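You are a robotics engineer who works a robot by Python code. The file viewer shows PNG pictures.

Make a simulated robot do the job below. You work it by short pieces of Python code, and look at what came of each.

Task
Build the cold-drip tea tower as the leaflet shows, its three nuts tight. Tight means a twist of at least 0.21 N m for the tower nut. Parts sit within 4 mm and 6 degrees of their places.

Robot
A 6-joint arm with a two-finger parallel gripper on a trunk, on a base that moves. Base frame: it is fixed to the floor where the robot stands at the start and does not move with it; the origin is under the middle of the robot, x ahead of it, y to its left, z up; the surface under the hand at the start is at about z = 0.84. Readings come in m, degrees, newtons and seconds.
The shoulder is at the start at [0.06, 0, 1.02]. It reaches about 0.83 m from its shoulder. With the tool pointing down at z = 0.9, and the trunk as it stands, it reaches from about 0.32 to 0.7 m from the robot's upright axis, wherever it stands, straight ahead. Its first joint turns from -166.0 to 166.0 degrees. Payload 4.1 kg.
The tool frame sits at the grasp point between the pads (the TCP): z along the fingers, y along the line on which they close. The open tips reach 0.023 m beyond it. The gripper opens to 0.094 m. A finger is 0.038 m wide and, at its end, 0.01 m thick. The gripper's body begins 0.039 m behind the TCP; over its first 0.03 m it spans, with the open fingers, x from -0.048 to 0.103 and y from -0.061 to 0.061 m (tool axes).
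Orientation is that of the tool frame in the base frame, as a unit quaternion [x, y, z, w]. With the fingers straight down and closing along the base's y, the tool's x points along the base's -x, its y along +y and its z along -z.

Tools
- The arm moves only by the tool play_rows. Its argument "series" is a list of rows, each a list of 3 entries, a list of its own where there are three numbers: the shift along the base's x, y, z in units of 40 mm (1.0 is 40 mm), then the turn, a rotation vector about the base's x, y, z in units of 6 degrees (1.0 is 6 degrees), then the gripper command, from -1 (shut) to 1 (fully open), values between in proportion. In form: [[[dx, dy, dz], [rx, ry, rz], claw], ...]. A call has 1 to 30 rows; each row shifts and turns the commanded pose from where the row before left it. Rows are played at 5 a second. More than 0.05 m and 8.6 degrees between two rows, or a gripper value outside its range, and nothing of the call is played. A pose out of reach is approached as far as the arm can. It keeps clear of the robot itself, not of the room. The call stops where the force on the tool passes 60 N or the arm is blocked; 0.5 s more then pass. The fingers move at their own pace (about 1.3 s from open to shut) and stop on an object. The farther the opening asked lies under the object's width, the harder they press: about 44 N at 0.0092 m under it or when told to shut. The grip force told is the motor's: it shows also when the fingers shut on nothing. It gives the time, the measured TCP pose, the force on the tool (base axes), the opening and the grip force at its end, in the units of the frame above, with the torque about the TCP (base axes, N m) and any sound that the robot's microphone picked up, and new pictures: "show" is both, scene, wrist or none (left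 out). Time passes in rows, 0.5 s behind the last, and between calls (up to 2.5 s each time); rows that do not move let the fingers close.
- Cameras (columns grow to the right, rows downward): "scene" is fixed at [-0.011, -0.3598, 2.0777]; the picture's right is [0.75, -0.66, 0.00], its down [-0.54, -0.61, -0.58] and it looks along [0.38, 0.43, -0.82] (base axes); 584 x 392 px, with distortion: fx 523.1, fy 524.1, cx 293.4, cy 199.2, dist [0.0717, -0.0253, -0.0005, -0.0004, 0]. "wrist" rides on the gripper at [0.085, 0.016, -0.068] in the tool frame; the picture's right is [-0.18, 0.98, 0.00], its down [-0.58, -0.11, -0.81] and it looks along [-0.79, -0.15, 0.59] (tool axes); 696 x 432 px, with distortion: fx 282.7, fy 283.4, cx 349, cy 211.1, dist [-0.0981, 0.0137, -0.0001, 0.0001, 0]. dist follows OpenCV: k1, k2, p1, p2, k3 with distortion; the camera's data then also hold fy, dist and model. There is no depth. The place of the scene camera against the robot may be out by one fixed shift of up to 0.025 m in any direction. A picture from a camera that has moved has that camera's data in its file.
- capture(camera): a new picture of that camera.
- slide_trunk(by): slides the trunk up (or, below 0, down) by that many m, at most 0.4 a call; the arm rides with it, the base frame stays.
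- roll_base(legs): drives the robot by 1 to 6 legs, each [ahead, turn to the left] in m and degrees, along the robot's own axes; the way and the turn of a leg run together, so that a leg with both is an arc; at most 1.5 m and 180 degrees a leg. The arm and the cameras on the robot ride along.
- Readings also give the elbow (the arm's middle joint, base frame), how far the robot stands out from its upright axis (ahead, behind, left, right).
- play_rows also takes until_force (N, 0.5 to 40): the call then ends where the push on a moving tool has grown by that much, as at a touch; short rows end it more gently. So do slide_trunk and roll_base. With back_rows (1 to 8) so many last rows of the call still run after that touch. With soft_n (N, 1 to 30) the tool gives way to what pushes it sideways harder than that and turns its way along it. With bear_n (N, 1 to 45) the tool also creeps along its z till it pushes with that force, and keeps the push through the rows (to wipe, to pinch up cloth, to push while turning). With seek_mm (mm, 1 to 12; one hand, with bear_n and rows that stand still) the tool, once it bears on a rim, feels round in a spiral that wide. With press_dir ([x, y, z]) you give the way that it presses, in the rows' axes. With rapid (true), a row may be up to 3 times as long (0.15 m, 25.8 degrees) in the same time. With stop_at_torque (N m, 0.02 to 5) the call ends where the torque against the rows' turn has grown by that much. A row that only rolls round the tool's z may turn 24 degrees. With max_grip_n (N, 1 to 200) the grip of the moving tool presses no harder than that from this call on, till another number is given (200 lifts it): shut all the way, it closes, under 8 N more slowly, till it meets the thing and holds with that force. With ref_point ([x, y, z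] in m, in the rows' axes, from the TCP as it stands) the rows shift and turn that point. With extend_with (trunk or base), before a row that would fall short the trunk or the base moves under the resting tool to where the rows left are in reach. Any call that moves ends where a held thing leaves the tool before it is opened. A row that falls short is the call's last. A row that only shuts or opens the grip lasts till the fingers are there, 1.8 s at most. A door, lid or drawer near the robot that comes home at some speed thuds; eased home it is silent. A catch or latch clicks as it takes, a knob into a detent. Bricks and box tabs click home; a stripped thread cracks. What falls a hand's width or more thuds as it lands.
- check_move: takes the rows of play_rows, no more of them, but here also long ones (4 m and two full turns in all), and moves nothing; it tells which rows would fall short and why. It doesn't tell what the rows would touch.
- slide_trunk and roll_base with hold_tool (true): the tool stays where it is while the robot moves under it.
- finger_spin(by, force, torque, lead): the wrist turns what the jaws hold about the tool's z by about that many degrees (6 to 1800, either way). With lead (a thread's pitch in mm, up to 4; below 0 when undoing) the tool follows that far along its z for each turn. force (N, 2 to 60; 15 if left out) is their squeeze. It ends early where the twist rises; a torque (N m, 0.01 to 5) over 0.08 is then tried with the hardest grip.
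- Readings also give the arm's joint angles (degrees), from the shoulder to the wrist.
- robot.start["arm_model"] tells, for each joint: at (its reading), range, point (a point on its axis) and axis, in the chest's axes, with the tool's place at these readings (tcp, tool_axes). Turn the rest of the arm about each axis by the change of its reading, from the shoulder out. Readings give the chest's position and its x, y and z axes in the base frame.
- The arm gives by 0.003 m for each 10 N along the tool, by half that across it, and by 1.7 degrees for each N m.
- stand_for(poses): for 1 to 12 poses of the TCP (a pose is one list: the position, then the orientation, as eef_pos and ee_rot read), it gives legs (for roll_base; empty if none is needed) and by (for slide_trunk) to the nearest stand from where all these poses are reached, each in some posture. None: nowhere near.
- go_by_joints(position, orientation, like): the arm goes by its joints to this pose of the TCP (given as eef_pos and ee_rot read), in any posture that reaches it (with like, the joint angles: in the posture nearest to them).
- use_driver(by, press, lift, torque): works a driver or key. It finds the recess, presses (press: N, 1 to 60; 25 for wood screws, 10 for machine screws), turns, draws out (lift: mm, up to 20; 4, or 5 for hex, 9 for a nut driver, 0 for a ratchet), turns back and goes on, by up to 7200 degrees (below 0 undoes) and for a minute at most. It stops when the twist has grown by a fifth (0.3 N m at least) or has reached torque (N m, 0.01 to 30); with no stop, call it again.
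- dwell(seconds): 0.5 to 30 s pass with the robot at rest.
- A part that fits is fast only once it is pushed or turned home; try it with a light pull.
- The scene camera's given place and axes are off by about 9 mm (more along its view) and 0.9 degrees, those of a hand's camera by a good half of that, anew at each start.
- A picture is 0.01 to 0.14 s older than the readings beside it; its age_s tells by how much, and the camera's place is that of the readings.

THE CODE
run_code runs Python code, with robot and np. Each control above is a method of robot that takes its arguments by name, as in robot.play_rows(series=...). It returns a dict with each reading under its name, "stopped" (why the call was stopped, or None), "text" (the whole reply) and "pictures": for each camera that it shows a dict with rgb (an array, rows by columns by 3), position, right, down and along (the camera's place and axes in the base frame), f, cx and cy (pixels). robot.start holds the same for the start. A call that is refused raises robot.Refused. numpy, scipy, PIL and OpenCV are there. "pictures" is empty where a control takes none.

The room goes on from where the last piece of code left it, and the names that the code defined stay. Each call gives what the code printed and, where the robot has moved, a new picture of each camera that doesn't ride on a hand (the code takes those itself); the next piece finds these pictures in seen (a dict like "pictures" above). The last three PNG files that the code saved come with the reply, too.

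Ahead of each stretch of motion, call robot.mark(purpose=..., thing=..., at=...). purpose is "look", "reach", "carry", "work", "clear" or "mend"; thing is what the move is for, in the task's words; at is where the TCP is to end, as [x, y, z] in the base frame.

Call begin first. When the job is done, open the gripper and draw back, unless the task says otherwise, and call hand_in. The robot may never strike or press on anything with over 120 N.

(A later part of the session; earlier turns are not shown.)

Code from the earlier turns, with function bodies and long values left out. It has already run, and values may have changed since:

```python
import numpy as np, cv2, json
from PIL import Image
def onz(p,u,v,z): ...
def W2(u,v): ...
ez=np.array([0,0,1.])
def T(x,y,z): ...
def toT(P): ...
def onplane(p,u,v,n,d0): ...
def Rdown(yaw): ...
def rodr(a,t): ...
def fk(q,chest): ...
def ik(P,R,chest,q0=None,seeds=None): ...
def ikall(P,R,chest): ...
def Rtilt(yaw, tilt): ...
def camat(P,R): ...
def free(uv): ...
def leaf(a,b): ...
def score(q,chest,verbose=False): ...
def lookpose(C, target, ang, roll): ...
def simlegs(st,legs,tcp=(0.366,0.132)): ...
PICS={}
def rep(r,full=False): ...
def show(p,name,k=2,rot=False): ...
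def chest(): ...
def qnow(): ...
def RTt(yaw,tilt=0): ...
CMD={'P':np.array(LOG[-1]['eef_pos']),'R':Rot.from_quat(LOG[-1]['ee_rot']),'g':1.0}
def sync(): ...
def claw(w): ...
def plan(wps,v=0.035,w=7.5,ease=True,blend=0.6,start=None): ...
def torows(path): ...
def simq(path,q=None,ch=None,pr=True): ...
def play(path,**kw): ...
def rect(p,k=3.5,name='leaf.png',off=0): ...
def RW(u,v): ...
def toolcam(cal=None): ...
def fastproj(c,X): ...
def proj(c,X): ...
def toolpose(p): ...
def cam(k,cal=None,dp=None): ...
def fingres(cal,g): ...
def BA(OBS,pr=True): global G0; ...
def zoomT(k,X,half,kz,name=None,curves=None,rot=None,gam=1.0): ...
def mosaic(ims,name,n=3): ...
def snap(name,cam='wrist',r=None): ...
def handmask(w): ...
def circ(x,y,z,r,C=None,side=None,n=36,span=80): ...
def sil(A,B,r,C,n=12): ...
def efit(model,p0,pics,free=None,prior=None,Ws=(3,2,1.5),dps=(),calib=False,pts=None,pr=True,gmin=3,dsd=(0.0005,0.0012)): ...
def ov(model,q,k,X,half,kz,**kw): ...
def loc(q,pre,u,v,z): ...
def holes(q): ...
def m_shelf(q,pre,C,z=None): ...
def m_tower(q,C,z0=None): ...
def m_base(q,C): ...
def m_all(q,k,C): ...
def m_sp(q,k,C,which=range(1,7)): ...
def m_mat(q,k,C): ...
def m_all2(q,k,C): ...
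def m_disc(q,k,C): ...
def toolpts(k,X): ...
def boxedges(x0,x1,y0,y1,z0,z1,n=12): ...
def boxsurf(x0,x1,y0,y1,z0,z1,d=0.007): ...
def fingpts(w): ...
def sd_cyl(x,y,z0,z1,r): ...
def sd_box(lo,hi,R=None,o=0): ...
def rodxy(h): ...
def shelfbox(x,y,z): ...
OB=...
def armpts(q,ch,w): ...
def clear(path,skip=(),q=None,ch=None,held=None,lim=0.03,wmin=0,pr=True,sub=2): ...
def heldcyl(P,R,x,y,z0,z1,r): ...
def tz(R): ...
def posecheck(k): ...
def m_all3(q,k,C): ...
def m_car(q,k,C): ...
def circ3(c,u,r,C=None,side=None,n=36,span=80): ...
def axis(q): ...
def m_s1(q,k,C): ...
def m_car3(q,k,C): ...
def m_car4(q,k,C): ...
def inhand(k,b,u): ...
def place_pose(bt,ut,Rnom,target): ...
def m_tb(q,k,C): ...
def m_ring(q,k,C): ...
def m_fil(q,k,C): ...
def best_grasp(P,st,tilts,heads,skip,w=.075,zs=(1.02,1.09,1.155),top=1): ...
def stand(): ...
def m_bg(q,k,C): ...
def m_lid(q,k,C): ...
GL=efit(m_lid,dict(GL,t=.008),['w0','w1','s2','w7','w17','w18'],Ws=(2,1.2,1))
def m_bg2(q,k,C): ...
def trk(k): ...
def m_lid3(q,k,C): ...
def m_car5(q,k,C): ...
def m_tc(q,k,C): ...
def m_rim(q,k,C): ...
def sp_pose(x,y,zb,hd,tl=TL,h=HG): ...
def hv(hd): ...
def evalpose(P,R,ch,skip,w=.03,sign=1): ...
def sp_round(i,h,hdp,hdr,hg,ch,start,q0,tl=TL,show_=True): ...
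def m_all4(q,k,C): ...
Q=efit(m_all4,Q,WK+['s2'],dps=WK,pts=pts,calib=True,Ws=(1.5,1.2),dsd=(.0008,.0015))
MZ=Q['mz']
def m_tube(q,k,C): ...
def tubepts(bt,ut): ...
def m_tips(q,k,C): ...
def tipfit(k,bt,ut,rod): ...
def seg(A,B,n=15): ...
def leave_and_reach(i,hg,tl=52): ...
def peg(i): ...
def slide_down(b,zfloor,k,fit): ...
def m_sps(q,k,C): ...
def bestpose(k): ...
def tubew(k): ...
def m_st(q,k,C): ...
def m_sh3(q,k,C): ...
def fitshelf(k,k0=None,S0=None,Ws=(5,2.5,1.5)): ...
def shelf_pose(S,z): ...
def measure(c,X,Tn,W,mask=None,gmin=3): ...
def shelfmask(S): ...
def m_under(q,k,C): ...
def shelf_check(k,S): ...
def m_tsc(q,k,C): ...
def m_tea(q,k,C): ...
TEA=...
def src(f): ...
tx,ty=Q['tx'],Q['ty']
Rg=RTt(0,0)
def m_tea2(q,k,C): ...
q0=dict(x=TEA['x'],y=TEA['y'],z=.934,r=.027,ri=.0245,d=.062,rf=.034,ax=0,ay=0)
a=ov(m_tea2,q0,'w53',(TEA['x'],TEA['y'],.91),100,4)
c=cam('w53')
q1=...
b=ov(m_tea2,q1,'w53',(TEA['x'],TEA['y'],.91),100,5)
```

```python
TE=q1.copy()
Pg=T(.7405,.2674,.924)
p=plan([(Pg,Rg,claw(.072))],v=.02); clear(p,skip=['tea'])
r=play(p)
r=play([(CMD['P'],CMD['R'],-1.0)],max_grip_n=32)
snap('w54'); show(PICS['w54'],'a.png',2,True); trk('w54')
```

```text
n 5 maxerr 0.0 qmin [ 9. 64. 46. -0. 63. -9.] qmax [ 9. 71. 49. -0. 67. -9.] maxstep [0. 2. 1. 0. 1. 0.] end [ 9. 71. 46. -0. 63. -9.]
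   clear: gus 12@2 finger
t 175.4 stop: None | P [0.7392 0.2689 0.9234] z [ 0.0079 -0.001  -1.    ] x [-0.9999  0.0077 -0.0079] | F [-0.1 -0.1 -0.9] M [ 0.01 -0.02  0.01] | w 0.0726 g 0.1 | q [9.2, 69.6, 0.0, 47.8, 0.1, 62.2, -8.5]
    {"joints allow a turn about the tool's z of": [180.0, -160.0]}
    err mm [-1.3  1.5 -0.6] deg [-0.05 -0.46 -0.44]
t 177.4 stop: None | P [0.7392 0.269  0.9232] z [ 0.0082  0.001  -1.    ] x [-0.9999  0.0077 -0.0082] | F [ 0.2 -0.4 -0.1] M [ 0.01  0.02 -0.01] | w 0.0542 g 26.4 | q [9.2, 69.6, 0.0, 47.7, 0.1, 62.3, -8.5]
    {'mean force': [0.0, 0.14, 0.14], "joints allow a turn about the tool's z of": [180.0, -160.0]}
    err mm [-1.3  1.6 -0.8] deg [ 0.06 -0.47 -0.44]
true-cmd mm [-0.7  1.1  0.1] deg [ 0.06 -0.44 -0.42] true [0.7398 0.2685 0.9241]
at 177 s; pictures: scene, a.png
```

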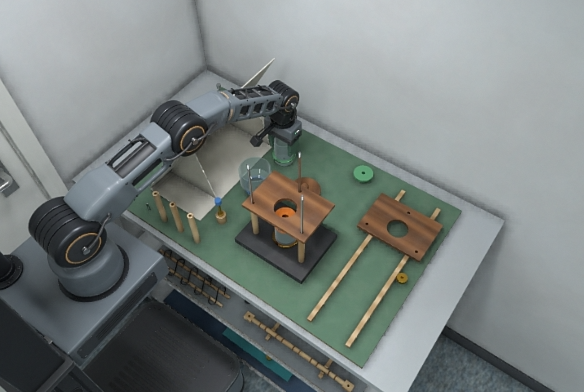

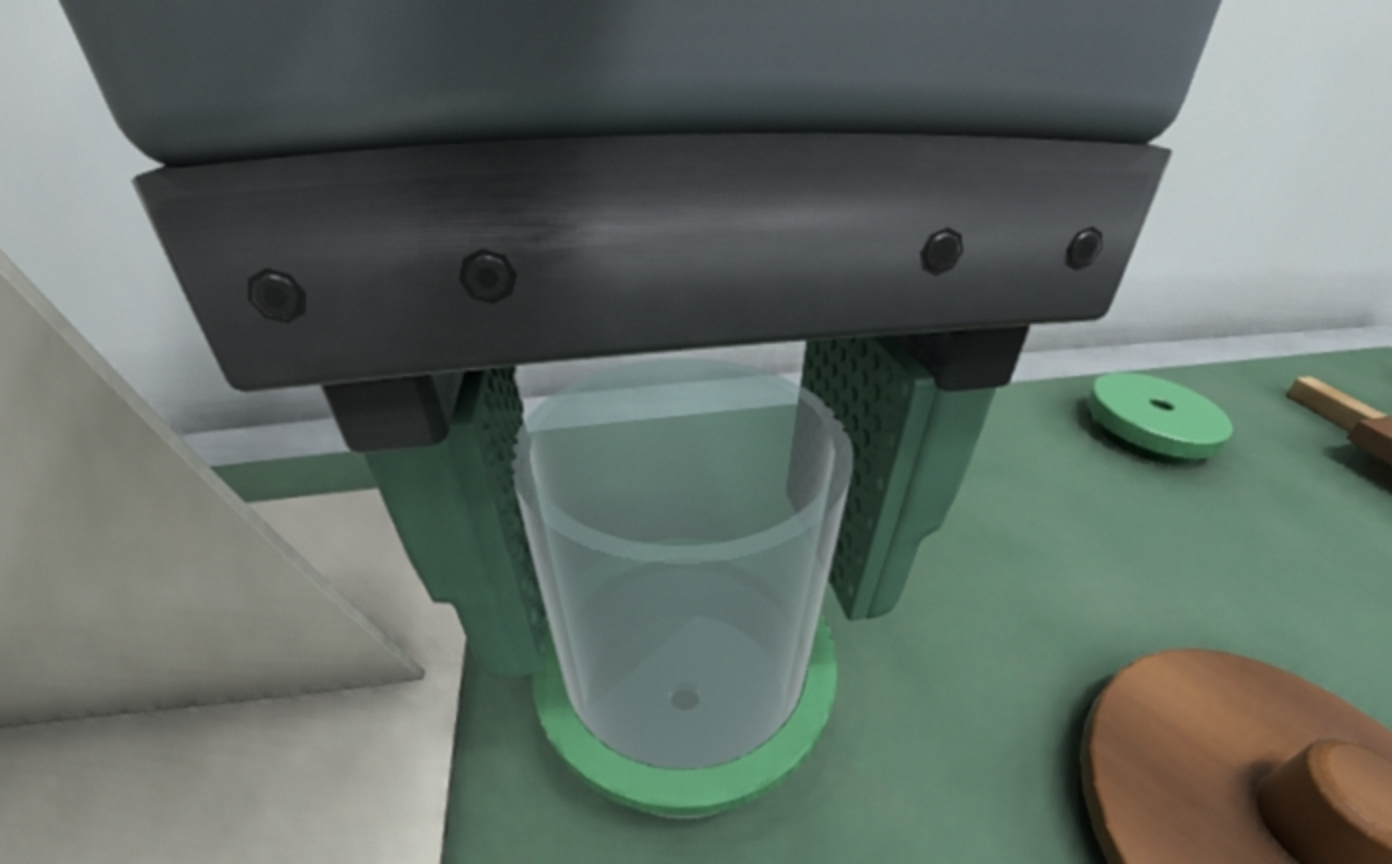

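```python
def m_tea3(q,k,C):
    b=np.array([q['x'],q['y'],q['z']]); u=axis(q)
    return [circ3(b,u,q['r'],C,'far',span=45,n=24),circ3(b,u,q['ri'],C,'near',span=60),circ3(b,u,q['r'],C,'near',span=50),
            circ3(b-q['d']*u,u,q['rf'],C,'near',span=100,n=60),circ3(b-q['d']*u,u,q['r'],C,'near',span=60)]
q2=efit(m_tea3,TE,['w53','w54'],free=['x','y','z','r','ri','rf','d'],dps=['w54'],Ws=(2.5,2,1.5,1.5),gmin=1.2,dsd=(.0004,.0005))
a=ov(m_tea3,q2,'w54',(q2['x'],q2['y'],.915),130,4)
q3=efit(m_tea3,q2,['w54'],free=['x','y','z','ax','ay'],Ws=(2.5,2,1.5,1.5),gmin=1.2)
mosaic([a],'a.png',1)
bt,ut=inhand('w54',np.array([q3['x'],q3['y'],q3['z']]),axis(q3)); print(bt*1000,ut)
hd=heldcyl(*[CMD['P'],CMD['R']],q3['x'],q3['y'],.848,.935,.035)
pc=plan([(T(.739,.267,1.0),None,None),(T(.70,.235,1.15),None,None),(T(.62,.17,1.255),None,None),(T(tx+.015,ty+.01,1.255),None,None),(T(tx,ty,1.22),None,None),(T(tx,ty,1.105),None,None)],v=.03)
clear(pc,skip=['tea'],held=hd,lim=.05);
```

```text
x=739.4(0.3) y=268.1(0.1) z=936.2(0.5) r=27.5(0.1) ri=24.6(0.1) rf=34.5(0.2) d=60.3(0.3)
   {'w53': (84, 0.16), 'w54': (64, 0.32)}
   dp w54 [ 0.24 -0.57  0.  ] [-0. -0.  0.]
x=738.6(0.1) y=268.3(0.1) z=936.4(0.2) ax=-1.3(0.1) ay=0.3(0.1)
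   {'w54': (69, 0.18)}
[  1.3591   0.3827 -12.2663] [ 0.0057  0.0035 -1.    ]
n 23 maxerr 0.0 qmin [  9.  19.  47.  -0.  60. -35.] qmax [35. 69. 96.  0. 89. -9.] maxstep [3. 4. 5. 0. 5. 3.] end [ 35.  24.  96.  -0.  60. -35.]
   clear: rodB 11@22 hand, mat 15@0 held, shL 23@22 held, rodA 25@22 hand, rodC 25@22 hand, gus 27@0 held, leaf 32@0 arm, spB 39@22 held
at 177 s; pictures: a.png
```

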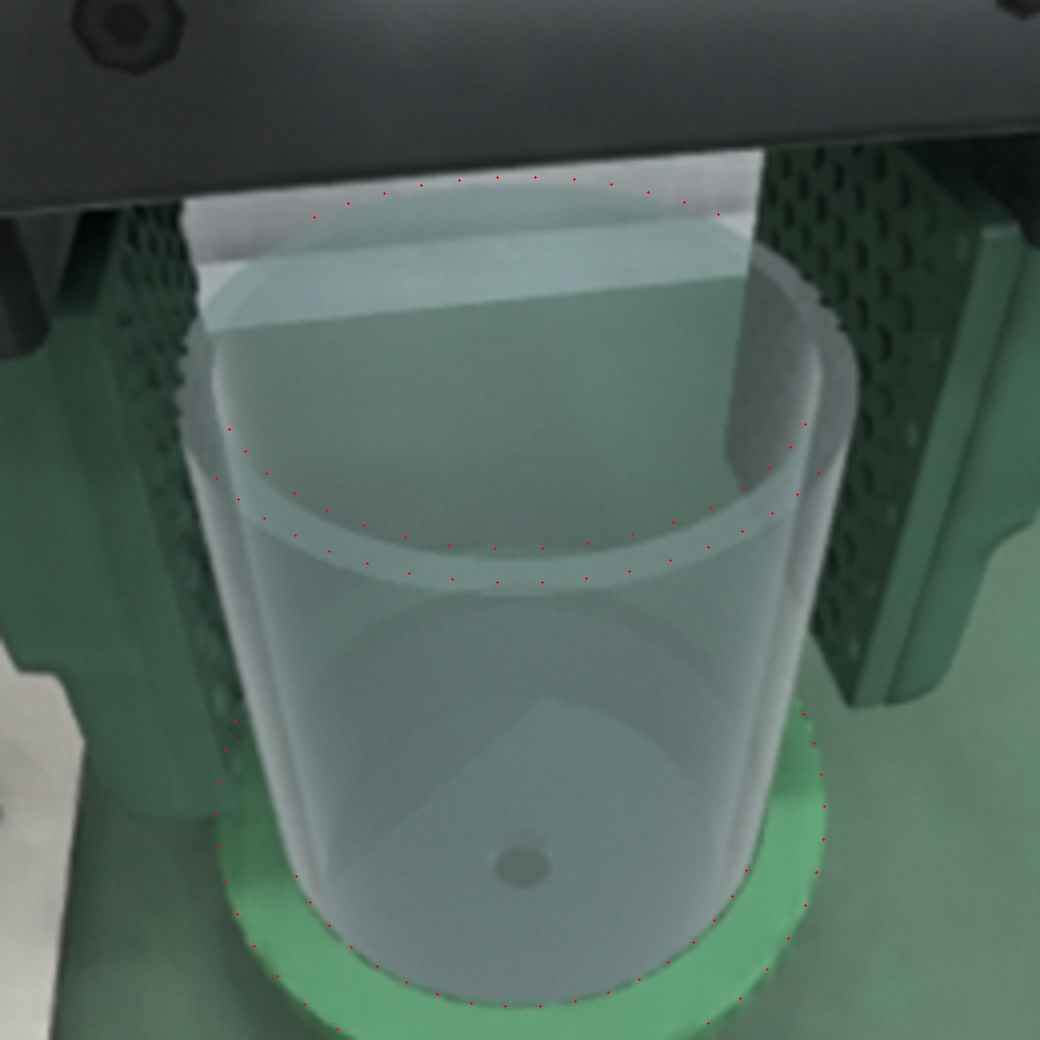

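```python
robot.mark(purpose='carry',thing='tea glass',at=T(tx,ty,1.062).tolist())
pc=plan([(T(.739,.267,1.0),None,None),(T(.70,.235,1.15),None,None),(T(.62,.17,1.255),None,None),(T(tx+.015,ty+.01,1.255),None,None),(T(tx+.0005,ty-.0005,1.22),None,None),(T(tx+.0005,ty-.0005,1.096),None,None)],v=.028)
r=play(pc); del OB['tea']
snap('w55'); snap('s55','scene'); show(PICS['w55'],'a.png',2,True); trk('w55')
```

```text
t 182.8 stop: None | P [0.5067 0.093  1.0959] z [ 0.0079 -0.001  -1.    ] x [-0.9999  0.0077 -0.0079] | F [-0.3  0.1 -0.8] M [ 0.04 -0.01  0.05] | w 0.0542 g 26.1 | q [35.5, 24.3, 0.0, 97.3, 0.3, 58.1, -34.9]
    {"joints allow a turn about the tool's z of": [200.0, -130.0]}
    err mm [-1.6 -0.8 -0.1] deg [-0.05 -0.46 -0.44]
true-cmd mm [-1.3 -0.2 -0.4] deg [-0.08 -0.45 -0.42] true [0.507  0.0936 1.0956]
at 183 s; pictures: scene, a.png
```

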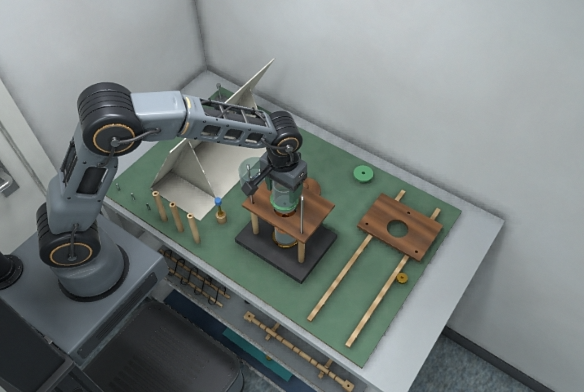

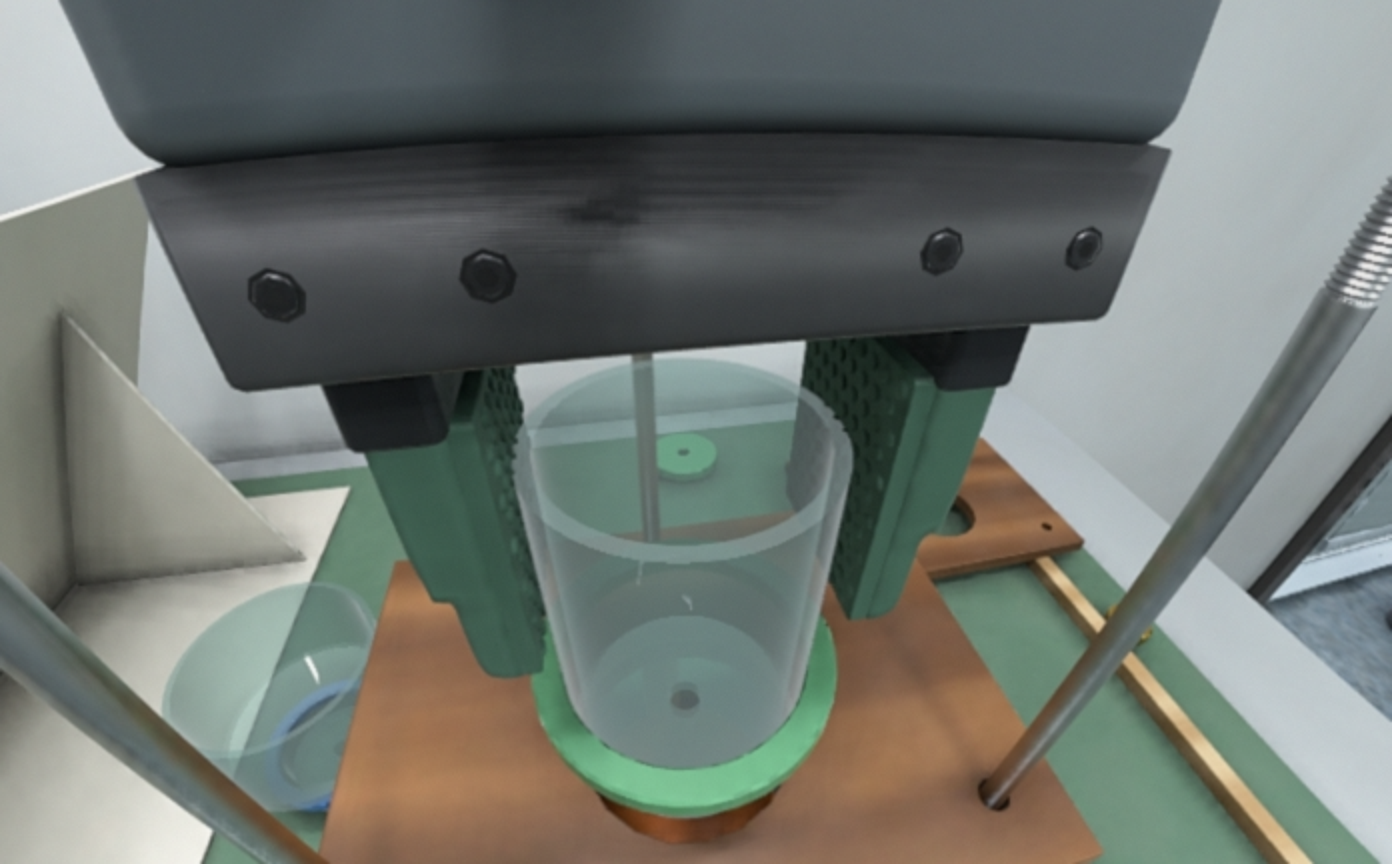

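```python
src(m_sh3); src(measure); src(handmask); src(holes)
Pt,Rt=cam('w55')['tool']; bb=toT(Pt+Rt@bt); uu=toT(Rt@ut); q4=dict(q3); q4.update(x=bb[0],y=bb[1],z=bb[2],ax=uu[0]/10,ay=uu[1]/10)
q4=efit(m_tea3,q4,['w55'],free=['x','y','z','ax','ay'],Ws=(3,2,1.5,1.5),gmin=1.2)
a=ov(m_tea3,q4,'w55',(q4['x'],q4['y'],1.08),130,3)
def m_shL(q,k,C):
    x,y,z,a=q['x'],q['y'],q['z'],q['a']*10; Rz=rodr(ez,a); W=lambda u,v,w=0: np.array([x,y,z])+Rz@[u,v,w]
    out=[seg(W(-.04,.095),W(.075,.095),14),seg(W(-.05,-.095),W(.075,-.095),14),circ(x,y,z,q['R'],C,'near',span=45)]
    for n in 'A':
        h=W(*holes(Q)[n]); out.append(circ(h[0],h[1],z,.004,C,'near',span=80,n=16))
    return out
s=efit(m_shL,dict(x=tx,y=ty,z=1.006,a=Q['ta']/10,R=.029),['w55'],prior=dict(R=(.029,.0004)),Ws=(4,2,1.5))
b=ov(m_shL,s,'w55',(tx,ty,1.04),260,2)
mosaic([a,b],'a.png',2)
u=axis(q4); foot=np.array([q4['x'],q4['y'],q4['z']])-u*.087; print('foot',foot,'need',(np.array([s['x'],s['y']])-foot[:2])*1000,'tilt',np.degrees(u[:2]))
```

```text
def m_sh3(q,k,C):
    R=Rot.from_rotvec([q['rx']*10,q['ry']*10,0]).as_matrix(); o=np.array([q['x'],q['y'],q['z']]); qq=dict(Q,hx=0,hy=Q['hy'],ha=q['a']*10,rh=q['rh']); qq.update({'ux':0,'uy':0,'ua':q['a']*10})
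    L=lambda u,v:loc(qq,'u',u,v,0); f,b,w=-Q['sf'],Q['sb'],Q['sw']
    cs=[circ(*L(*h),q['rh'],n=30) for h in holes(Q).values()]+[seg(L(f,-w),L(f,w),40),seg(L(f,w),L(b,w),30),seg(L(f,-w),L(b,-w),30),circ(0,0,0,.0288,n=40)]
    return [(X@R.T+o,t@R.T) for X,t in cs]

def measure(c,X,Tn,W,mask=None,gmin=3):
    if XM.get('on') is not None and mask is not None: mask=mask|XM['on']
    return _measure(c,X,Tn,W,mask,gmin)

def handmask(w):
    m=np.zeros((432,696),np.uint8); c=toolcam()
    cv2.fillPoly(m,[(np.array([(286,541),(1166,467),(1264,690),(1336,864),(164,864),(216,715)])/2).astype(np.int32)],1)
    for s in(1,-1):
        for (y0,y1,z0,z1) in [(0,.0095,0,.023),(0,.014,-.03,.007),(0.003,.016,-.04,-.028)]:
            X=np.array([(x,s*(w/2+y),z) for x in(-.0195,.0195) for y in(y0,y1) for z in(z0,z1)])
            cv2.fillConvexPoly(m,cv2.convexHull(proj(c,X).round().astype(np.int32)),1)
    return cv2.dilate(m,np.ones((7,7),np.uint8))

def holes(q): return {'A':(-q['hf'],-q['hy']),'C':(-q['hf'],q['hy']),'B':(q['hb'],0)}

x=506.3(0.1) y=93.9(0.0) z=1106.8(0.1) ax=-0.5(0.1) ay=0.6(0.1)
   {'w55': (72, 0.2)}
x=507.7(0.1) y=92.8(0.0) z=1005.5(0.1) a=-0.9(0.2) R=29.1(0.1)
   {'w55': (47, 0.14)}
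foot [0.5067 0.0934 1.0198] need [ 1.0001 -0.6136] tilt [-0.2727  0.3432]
at 183 s; pictures: none, as the robot has not moved
```

```python
P0=CMD['P'].copy()
r=play(plan([(P0+T(.0012,-.0006,-.008),None,None),(P0+T(.0012,-.0006,-.042),None,None)],v=.004,ease=False,blend=0),until_force=4)
snap('w56'); show(PICS['w56'],'a.png',2,True); print(toT(CMD['P']-P0))
```

```text
t 185.5 stop: stopped in row 11: the force on the tool changed by as much as was asked; the commanded pose now lies on the row's line, as far along as the tool got | P [0.5086 0.0915 1.0599] z [ 0.0082  0.001  -1.    ] x [-0.9999  0.0077 -0.0082] | F [ 0.2 -0.7  0. ] M [ 0.03 -0.01 -0.01] | w 0.0542 g 26.4 | q [35.5, 27.5, 0.0, 98.9, 0.4, 53.2, -35.0]
    {"joints allow a turn about the tool's z of": [200.0, -130.0], 'stopped in row 11': "the force on the tool changed by as much as was asked; the commanded pose now lies on the row's line, as far along as the tool got"}
    err mm [0. 0. 0.] deg [0. 0. 0.]
[ 0.0003 -0.0024 -0.0361]
at 186 s; pictures: scene, a.png
```

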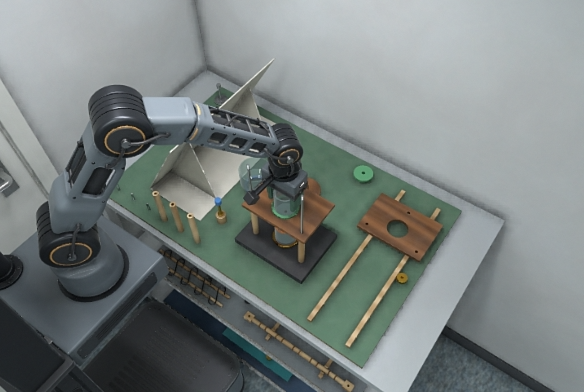

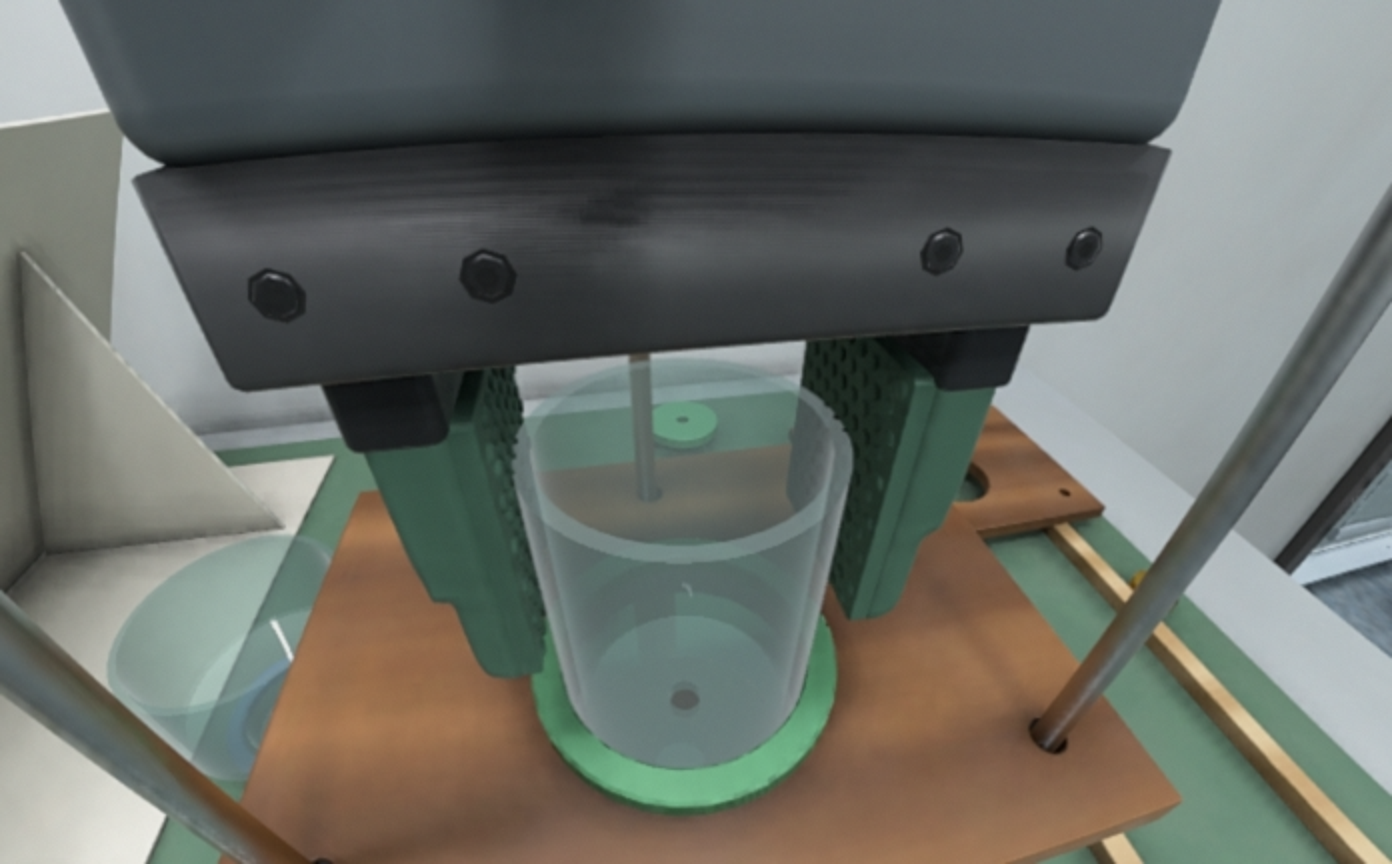

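```python
out=[]
for k in PICS:
    c=cam(k); 
    for nm,X in (('filter',(.8255,.585,.89)),('leaf',(.63,.445,.98))):
        d=T(*X)-c['position']; 
        if d@c['along']>0.05:
            u,v=proj(c,T(*X))[0]; h,w=c['rgb'].shape[:2]
            if 0<u<w and 0<v<h and k[0]=='w' and toT(c['position'])[1]>.3: out.append((k,nm,int(u),int(v),toT(c['position']).round(2).tolist()))
for o in out: print(o)
import os; print([f for f in os.listdir('.') if f.endswith('png')])
```

```text
('w2', 'filter', 175, 262, [-0.22, 0.44, 1.3])
('w2', 'leaf', 130, 252, [-0.22, 0.44, 1.3])
('w3', 'filter', 473, 190, [0.3, 0.41, 1.3])
('w3', 'leaf', 414, 165, [0.3, 0.41, 1.3])
('w4', 'leaf', 450, 107, [0.52, 0.65, 1.23])
('w5', 'leaf', 328, 92, [0.57, 0.63, 1.23])
('w28', 'filter', 376, 128, [0.22, 0.6, 0.89])
('w28', 'leaf', 289, 202, [0.22, 0.6, 0.89])
('w29', 'filter', 377, 138, [0.27, 0.6, 0.87])
('w29', 'leaf', 283, 222, [0.27, 0.6, 0.87])
('w34', 'filter', 406, 124, [0.23, 0.54, 0.89])
('w34', 'leaf', 326, 199, [0.23, 0.54, 0.89])
('w35', 'filter', 408, 134, [0.26, 0.54, 0.87])
('w35', 'leaf', 323, 218, [0.26, 0.54, 0.87])
('w39', 'filter', 430, 88, [0.23, 0.48, 0.99])
('w39', 'leaf', 357, 144, [0.23, 0.48, 0.99])
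('w40', 'filter', 437, 104, [0.26, 0.48, 0.95])
('w40', 'leaf', 360, 172, [0.26, 0.48, 0.95])
['leaf.png', 'a.png', 's.png', 'w.png', 'b.png']
at 186 s; pictures: none, as the robot has not moved
```

View leaf.png

```text
The path leaf.png is not an absolute path, it should start with `/`. Maybe you meant /leaf.png?
```

```python
ims=[zoomT(k,(.8255,.585,.885),28,10) for k in ['w3','w28','w29','w34','w35','w40']]
mosaic(ims,'a.png',3)
im=Image.open('leaf.png'); print(im.size); im.thumbnail((1800,1800)); im.save('b.png')
show(PICS['w5'],'c.png',2,True)
```

```text
(1587, 1134)
at 186 s; pictures: a.png, b.png, c.png
```

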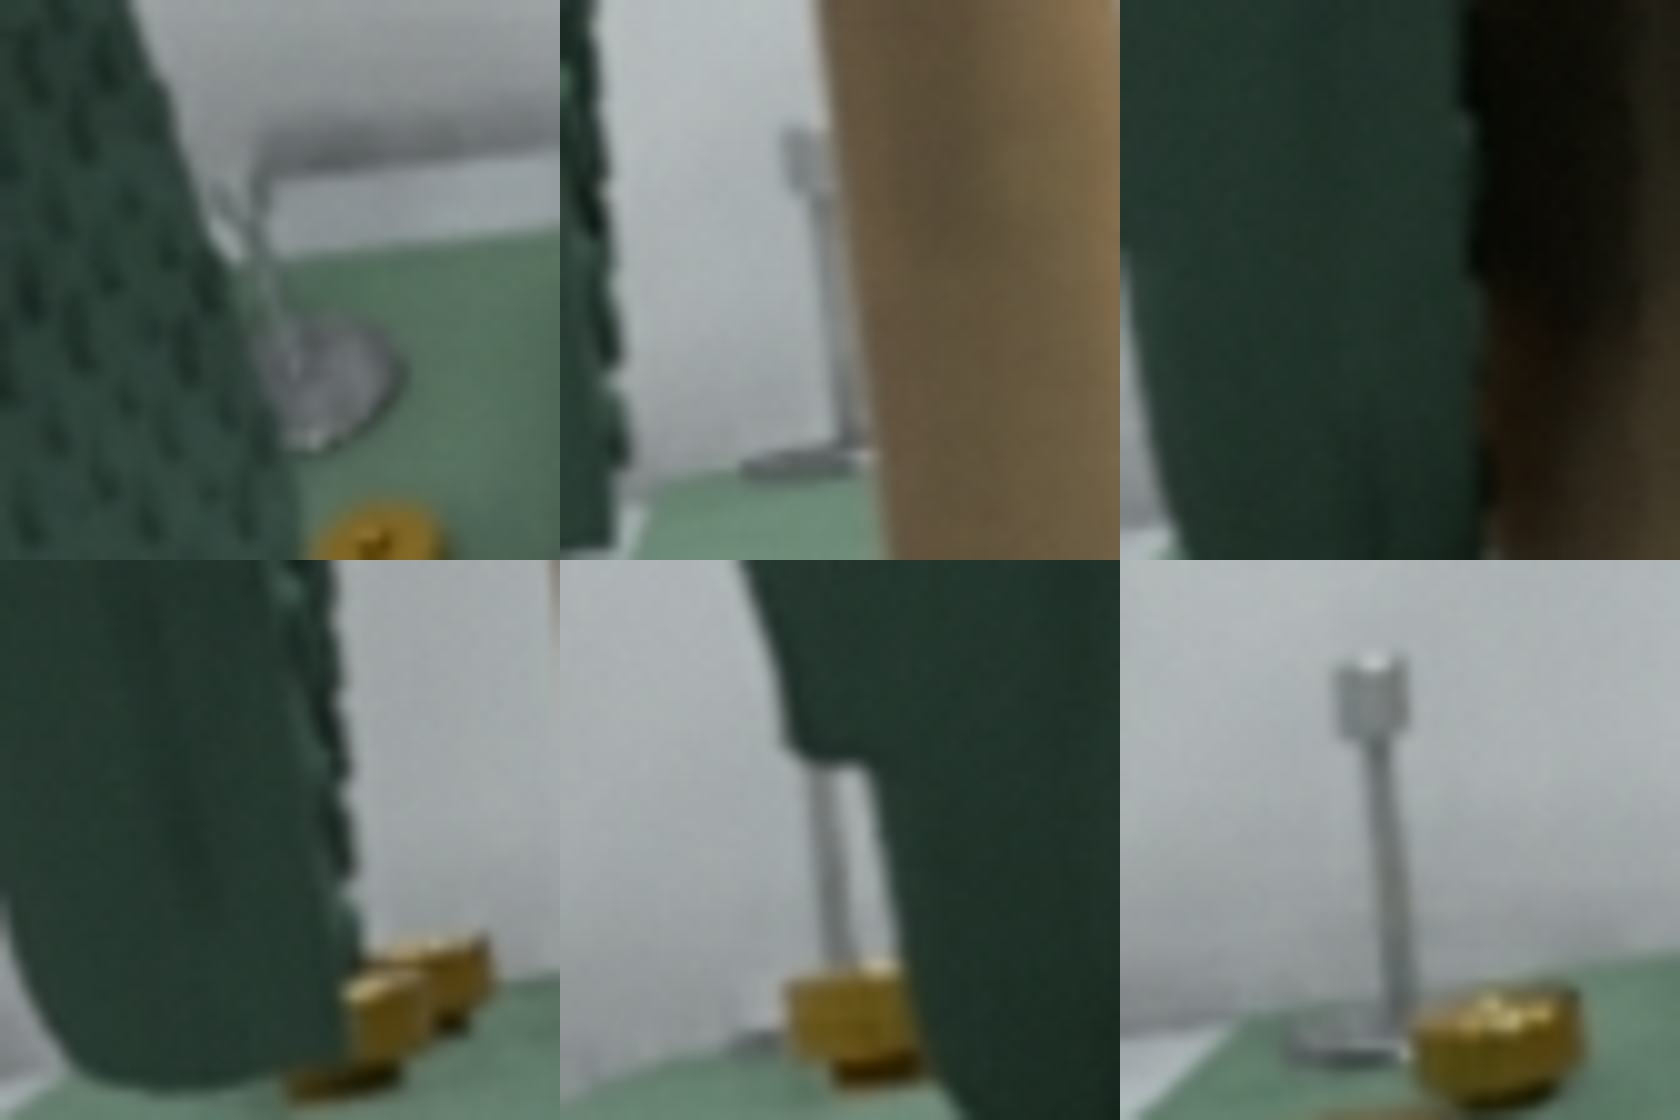

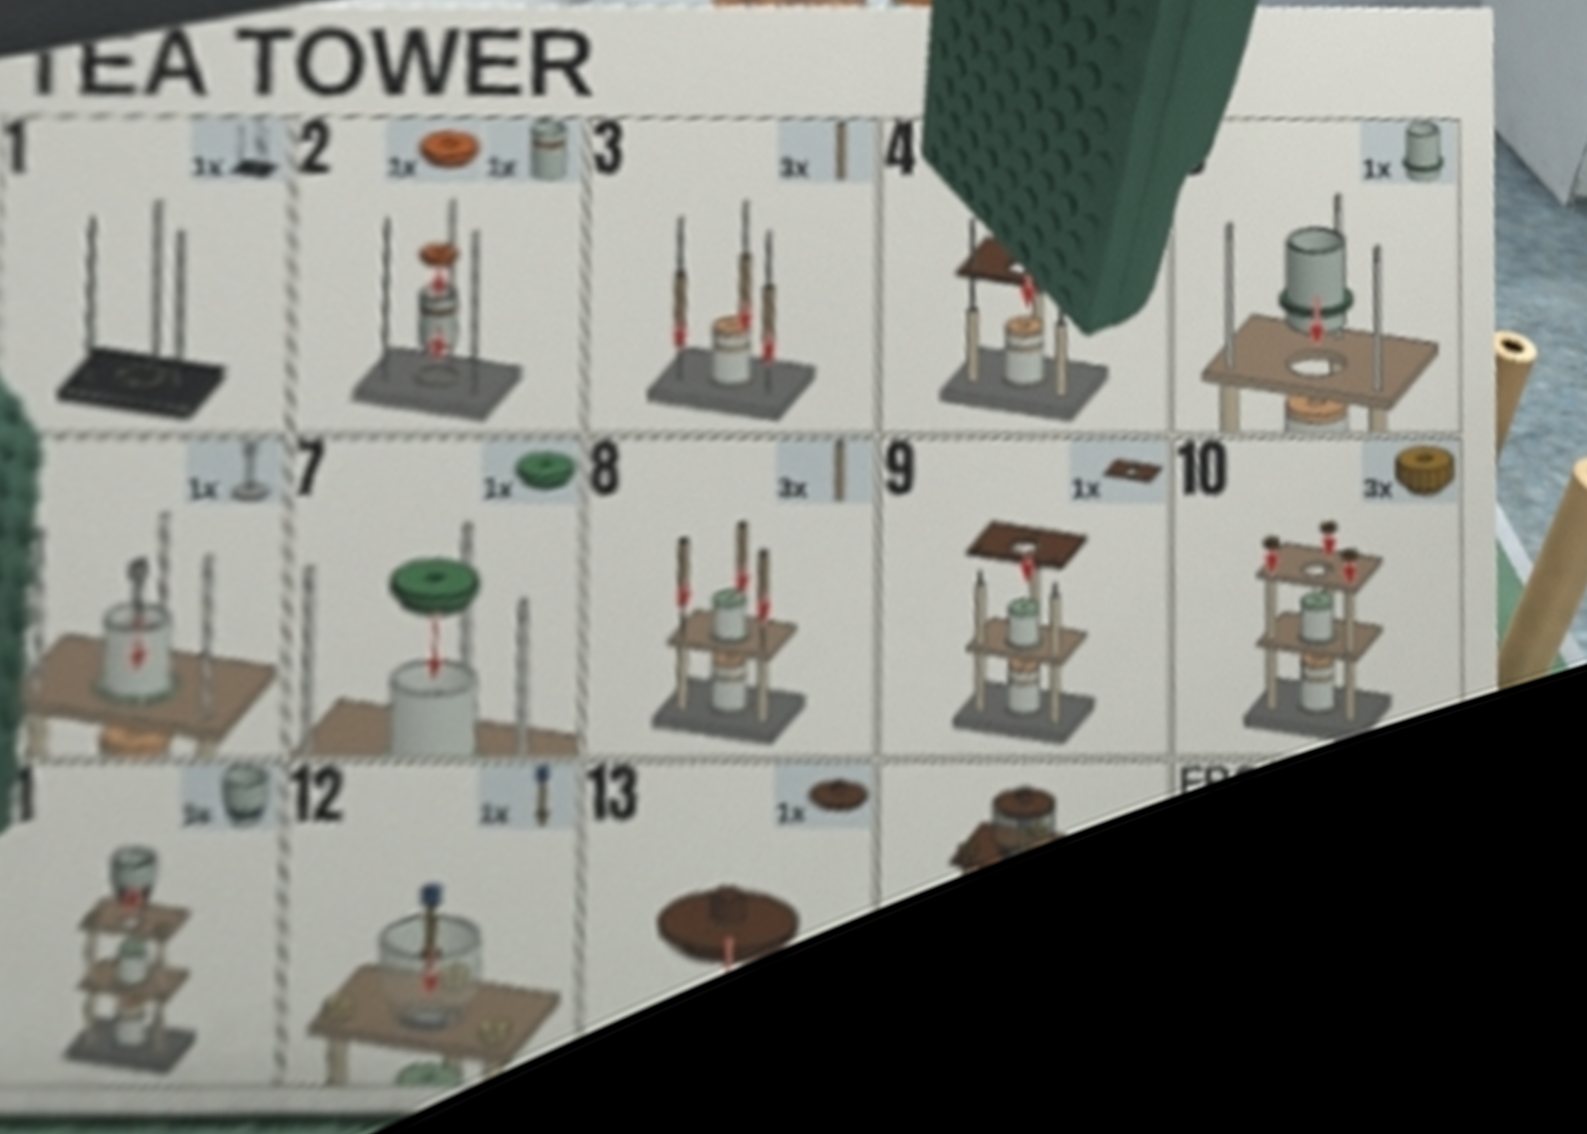

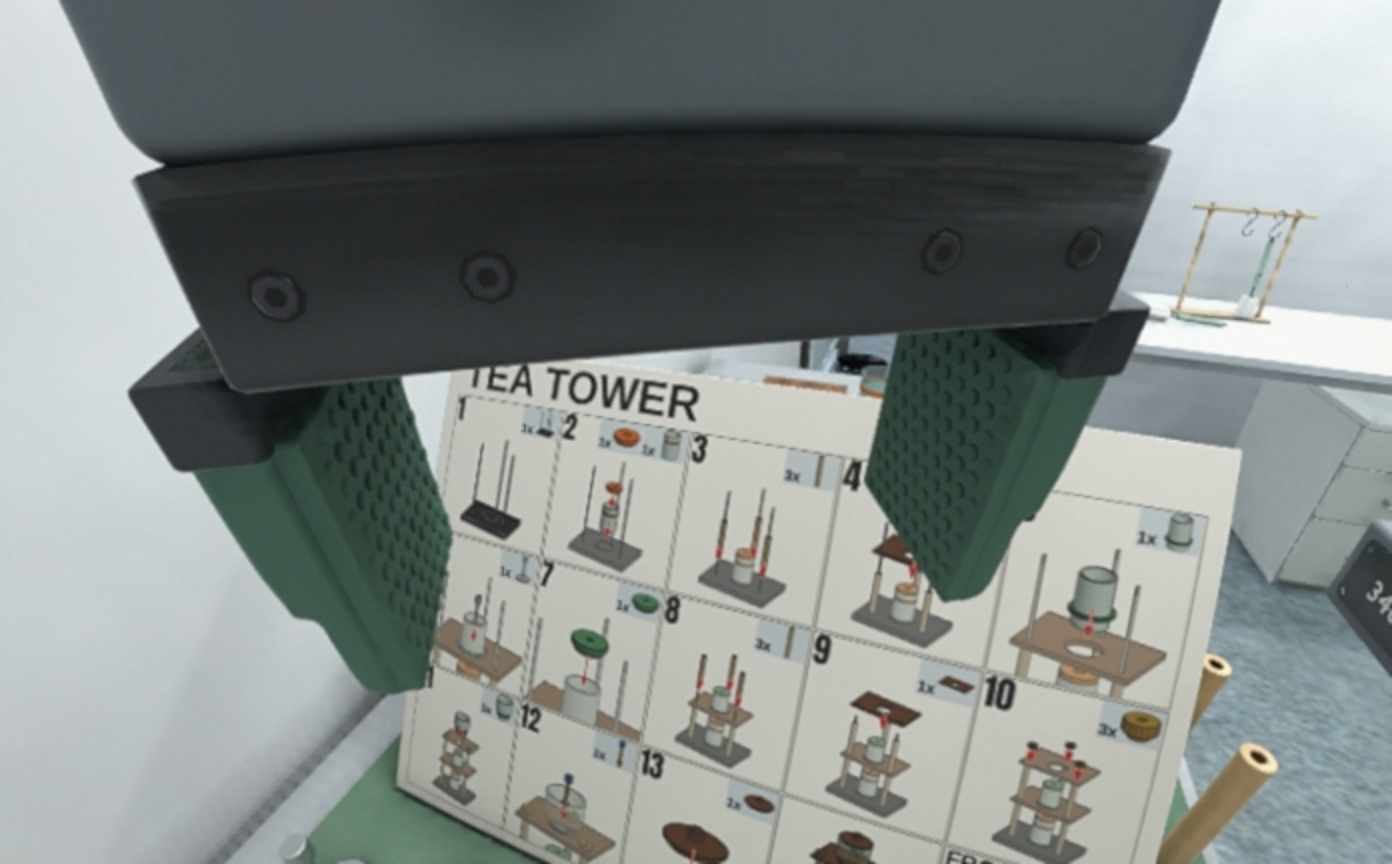

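```python
def m_fil(q,k,C):
    b=np.array([q['x'],q['y'],q['z']]); u=axis(q)   # b = bottom centre
    H,hk,rk,rs,rd,td=q['H'],q['hk'],q['rk'],q['rs'],q['rd'],q['td']
    top=b+u*H; ab=(C-top)@u>0
    return sil(b+u*(td+.006),b+u*(H-hk-.008),rs,C,10)+sil(b+u*(H-hk+.002),b+u*(H-.002),rk,C,5)+[circ3(top,u,rk,C,'far' if ab else 'near',n=10,span=50),circ3(b+u*(H-hk),u,rk,C,'near',n=10,span=60),
        circ3(b+u*td,u,rd,C,'far',n=24,span=85),circ3(b,u,rd,C,'near',n=24,span=85)]
FI=dict(x=.8255,y=.585,z=MZ,ax=0,ay=0,H=.072,hk=.014,rk=.006,rs=.0025,rd=.022,td=.003)
ims=[ov(m_fil,FI,k,(.8255,.585,.885),h,z) for k,h,z in [('w3',28,10),('w28',28,10),('w40',28,10),('w39',28,10),('w5',70,4),('s55',20,14)]]
mosaic(ims,'a.png',3)
```

```text
at 186 s; pictures: a.png
```

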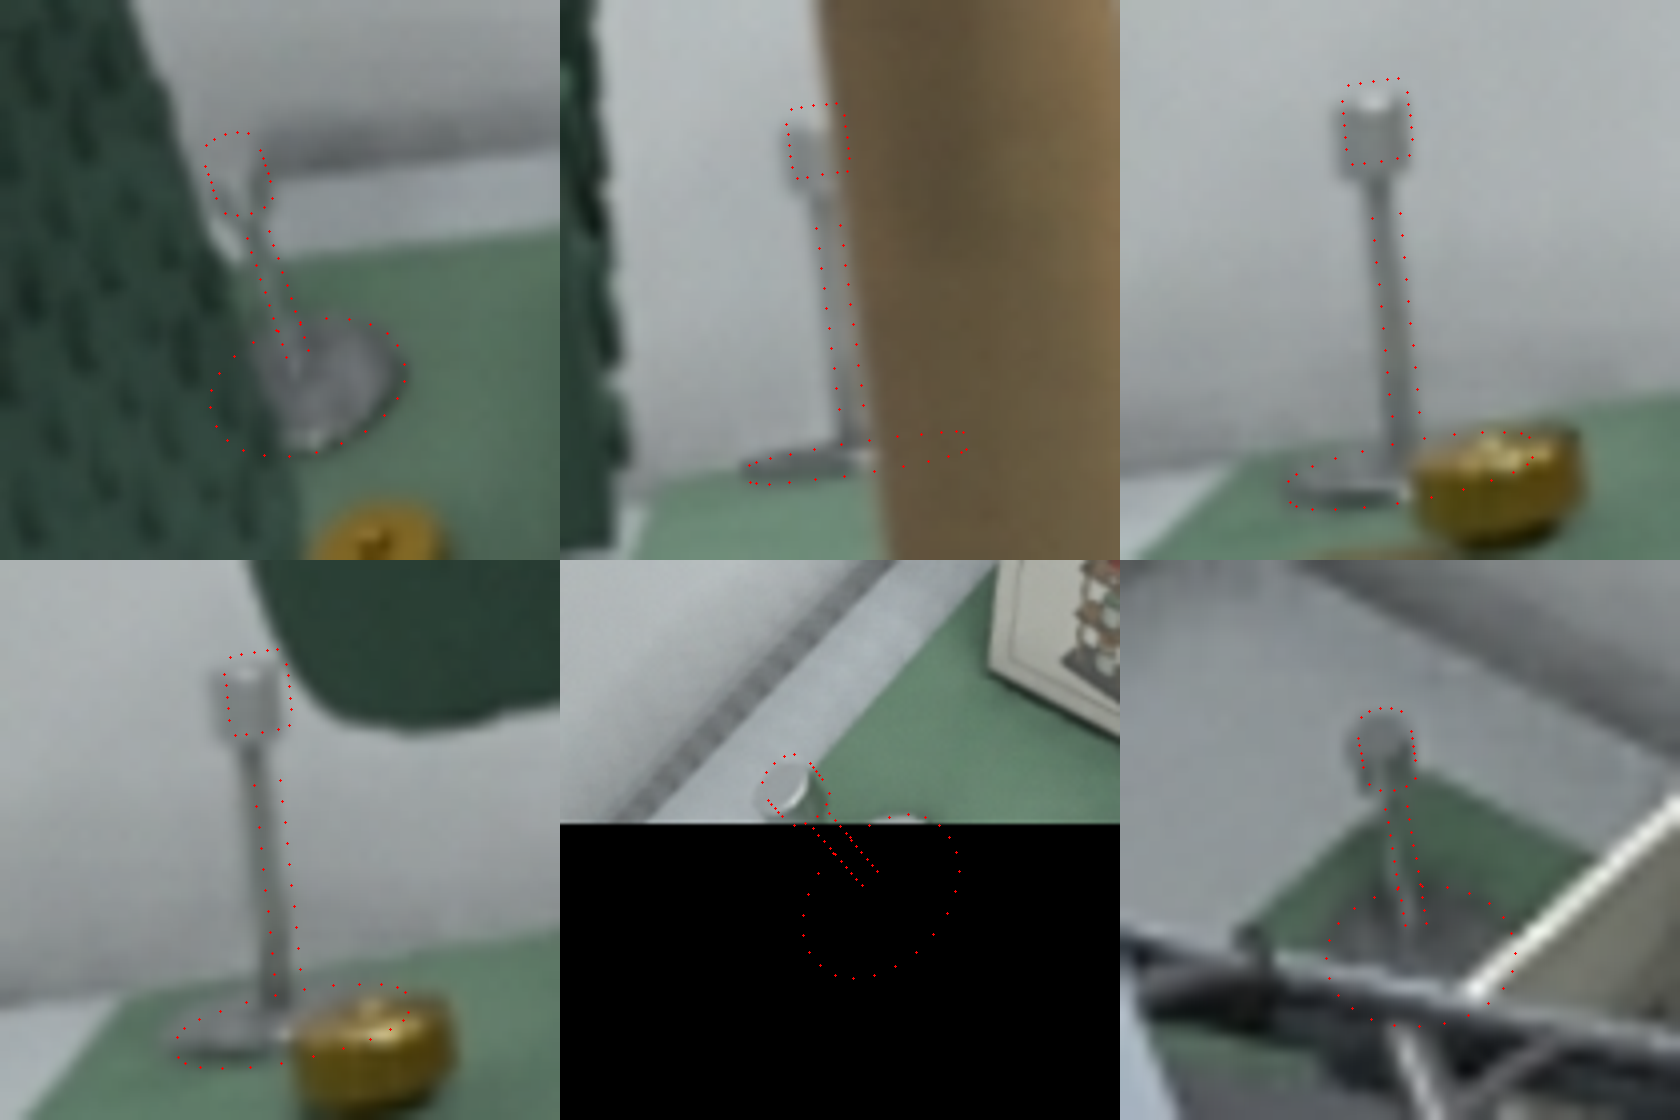

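```python
FI.update(y=.5862,H=.069,hk=.013)
FI=efit(m_fil,FI,['w3','w40','w39','w5'],free=['x','y','H','hk'],Ws=(1.5,1.5),gmin=1.5,prior=dict(x=(.8255,.002)))
# floor of the glass
def blob(k,u,v,h=7):
    g=cv2.GaussianBlur(PICS[k]['rgb'].astype(float).sum(2),(0,0),.7)[v-h:v+h+1,u-h:u+h+1]; m=g<(g.min()+np.median(np.r_[g[0],g[-1],g[:,0],g[:,-1]]))/2; yy,xx=np.nonzero(m); return u-h+xx.mean(),v-h+yy.mean(),m.sum()
for k,(u,v),(x,y) in (('w53',(355,40),(.7394,.2681)),('w54',(353,82),(.7394,.2681))):
    b=blob(k,u,v,10); print(k,b,[ (z,toT(onz(cam(k),b[0],b[1],z))[:2].round(4)) for z in (.848,.851,.854,.857)])
ch=chest(); sh=toT(ch[0])+[.06,0,0]; bear=np.degrees(np.arctan2(FI['y']-sh[1],FI['x']-sh[0])); print('bearing',bear)
def fil_pose(x,y,ztop,hd,tl,dep=.008,xf=-.002):
    R=RTt(hd,tl); M=R.as_matrix(); e=T(x,y,ztop-dep)   # point where the knob's axis crosses the pads' end edge
    return e-M[:,2]*.023+M[:,0]*xf,R
for tl in (16,18,20,22,24,26,30):
    P,R=fil_pose(FI['x'],FI['y'],MZ+FI['H'],bear,tl); print(tl,toT(P),evalpose(P,R,ch,['filter'],sign=0))
```

```text
x=826.0(0.3) y=586.6(0.1) H=66.8(0.2) hk=11.3(0.3)
   {'w3': (12, 0.7), 'w40': (62, 0.25), 'w39': (53, 0.44), 'w5': (10, 0.48)}
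w53 (np.float64(354.7763157894737), np.float64(38.89473684210526), np.int64(76)) [(0.848, array([0.742 , 0.2676])), (0.851, array([0.7408, 0.2678])), (0.854, array([0.7396, 0.268 ])), (0.857, array([0.7384, 0.2682]))]
w54 (np.float64(353.01769911504425), np.float64(81.90265486725664), np.int64(113)) [(0.848, array([0.7423, 0.2676])), (0.851, array([0.7406, 0.2679])), (0.854, array([0.739 , 0.2682])), (0.857, array([0.7373, 0.2685]))]
bearing 17.644416534867016
16 [0.8218 0.5853 0.9296] [-17, 88, 13, 0, 57, 0] e22 leaf3
18 [0.821  0.585  0.9294] [-17, 88, 13, 0, 56, 0] e17 leaf3
20 [0.8203 0.5848 0.9292] [-17, 88, 13, 0, 55, 0] e13 leaf2
22 [0.8196 0.5846 0.929 ] [-17, 88, 13, 0, 54, 0] e9 leaf2
24 [0.8188 0.5843 0.9287] [-17, 89, 13, 0, 53, 0] e5 leaf2
26 [0.8181 0.5841 0.9285] [-17, 89, 13, 0, 52, 0] e0 leaf1
30 [0.8167 0.5836 0.9278] [-17, 78, 34, 0, 38, 0] e0 leaf31
at 186 s; pictures: none, as the robot has not moved
```

```python
OB['tea']=sd_cyl(tx,ty,1.0,1.072,.0275); OB['teaf']=sd_cyl(tx,ty,1.0,1.012,.035)
FH=.068
def fil_pose(x,y,ztop,hd,tl,dep=.0085,s=.008):
    R=RTt(hd,tl); M=R.as_matrix(); e=T(x,y,ztop-dep)
    return e-M[:,2]*.023-M[:,0]*(.019-s),R
for tl in (32,34,36,38,40):
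  for hd in (bear,bear+12):
    P,R=fil_pose(FI['x'],FI['y'],MZ+FH,hd,tl); print(tl,round(hd),toT(P),evalpose(P,R,ch,['filter'],sign=0 if hd==bear else -.4))
for tl in (34,36,38):
  for hd in (0,-10,8):
    P,R=fil_pose(tx,ty,1.064,hd,tl); print('place',tl,hd,toT(P),evalpose(P,R,ch,['tea'],sign=-1),evalpose(P,R,ch,['tea'],sign=1))
```

```text
32 18 [0.8233 0.5857 0.9329] [-17, 79, 33, 0, 36, 0] e0 leaf30
32 30 [0.8235 0.5852 0.9329] [-15, 80, 30, 12, 39, -21] e0 leaf18
34 18 [0.8224 0.5855 0.9328] [-17, 77, 38, 0, 32, 0] e0 leaf38
34 30 [0.8227 0.5848 0.9328] [-15, 78, 36, 14, 34, -23] e0 leaf27
36 18 [0.8216 0.5852 0.9327] [-17, 75, 42, 0, 27, 0] e0 leaf45
36 30 [0.822  0.5843 0.9327] [-15, 76, 40, 17, 30, -26] e0 leaf34
38 18 [0.8208 0.5849 0.9325] [-17, 74, 45, 0, 23, 0] e0 leaf51
38 30 [0.8212 0.5839 0.9325] [-15, 74, 43, 20, 26, -29] e0 leaf36
40 18 [0.8199 0.5847 0.9323] [-17, 72, 48, 0, 19, 0] e0 leaf50
40 30 [0.8205 0.5835 0.9323] [-15, 73, 47, 24, 23, -34] e0 leaf34
place 34 0 [0.504  0.0943 1.0807] [44, 17, 118, -128, -30, 94] e0 rodA23 [44, 17, 118, 51, 30, -86] e0 rodA23
place 34 -10 [0.5041 0.095  1.0807] [42, 15, 120, -130, -22, 105] e0 rodC16 [42, 15, 120, 50, 22, -75] e0 rodC16
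place 34 8 [0.504  0.0938 1.0807] [46, 18, 116, -129, -35, 87] e0 rodA17 [46, 18, 116, 51, 35, -93] e0 rodA17
place 36 0 [0.5031 0.0943 1.0806] [45, 16, 119, -123, -29, 88] e0 rodA23 [45, 16, 119, 57, 29, -92] e0 rodA23
place 36 -10 [0.5032 0.0951 1.0806] [43, 15, 122, -123, -22, 98] e0 rodC16 [43, 15, 122, 57, 22, -82] e0 rodC16
place 36 8 [0.5032 0.0937 1.0806] [46, 18, 117, -125, -35, 83] e0 rodA17 [46, 18, 117, 55, 35, -97] e0 rodA17
place 38 0 [0.5023 0.0943 1.0804] [45, 16, 120, -118, -29, 83] e0 rodA23 [45, 16, 120, 62, 29, -97] e0 rodA23
place 38 -10 [0.5023 0.0953 1.0804] [43, 14, 123, -115, -21, 90] e0 rodC16 [43, 14, 123, 65, 22, -90] e0 rodC16
place 38 8 [0.5023 0.0935 1.0804] [47, 18, 117, -121, -36, 78] e0 rodA17 [47, 18, 117, 59, 36, -102] e0 rodA17
at 186 s; pictures: none, as the robot has not moved
```

```python
Pf,Rf=fil_pose(FI['x'],FI['y'],MZ+FH,bear,36)
Ppre=Pf-tz(Rf)*.03+[0,0,.012]
g0=claw(.068)
p1=plan([(T(tx,ty,1.11),None,None),(T(tx,ty+.003,1.195),None,None),(T(.56,.21,1.215),RTt(5,5),claw(.04)),(T(.66,.45,1.19),RTt(14,20),None),(T(.755,.56,1.07),RTt(bear,33),None),(Ppre,Rf,None)],start=(CMD['P'],CMD['R'],g0),v=.037)
qs,b=clear(p1,skip=['tea','teaf'],lim=.05)
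clear(p1[:4],lim=.02)
print(robot.check_move(series=torows(p1+plan([(Pf,Rf,None)],start=p1[-1]))[:30])['text'][:600])
```

```text
n 24 maxerr 0.0 qmin [-17.  14.  54.   0.  25. -35.] qmax [36. 65. 98.  4. 72. -0.] maxstep [4. 6. 6. 1. 5. 3.] end [-17.  65.  54.   0.  25.  -0.]
   clear: rodB 11@1 hand, filter 12@23 finger, rodA 23@0 hand, rodC 25@1 hand, shL 49@0 finger
n 4 maxerr 0.0 qmin [ 35.  19.  90.   0.  56. -35.] qmax [ 36.  26.  98.   0.  71. -34.] maxstep [0. 3. 3. 0. 5. 0.] end [ 35.  19.  90.   0.  71. -34.]
   clear: tea 5@0 finger, rodB 11@1 hand
every row is in reach
at 186 s; pictures: scene
```

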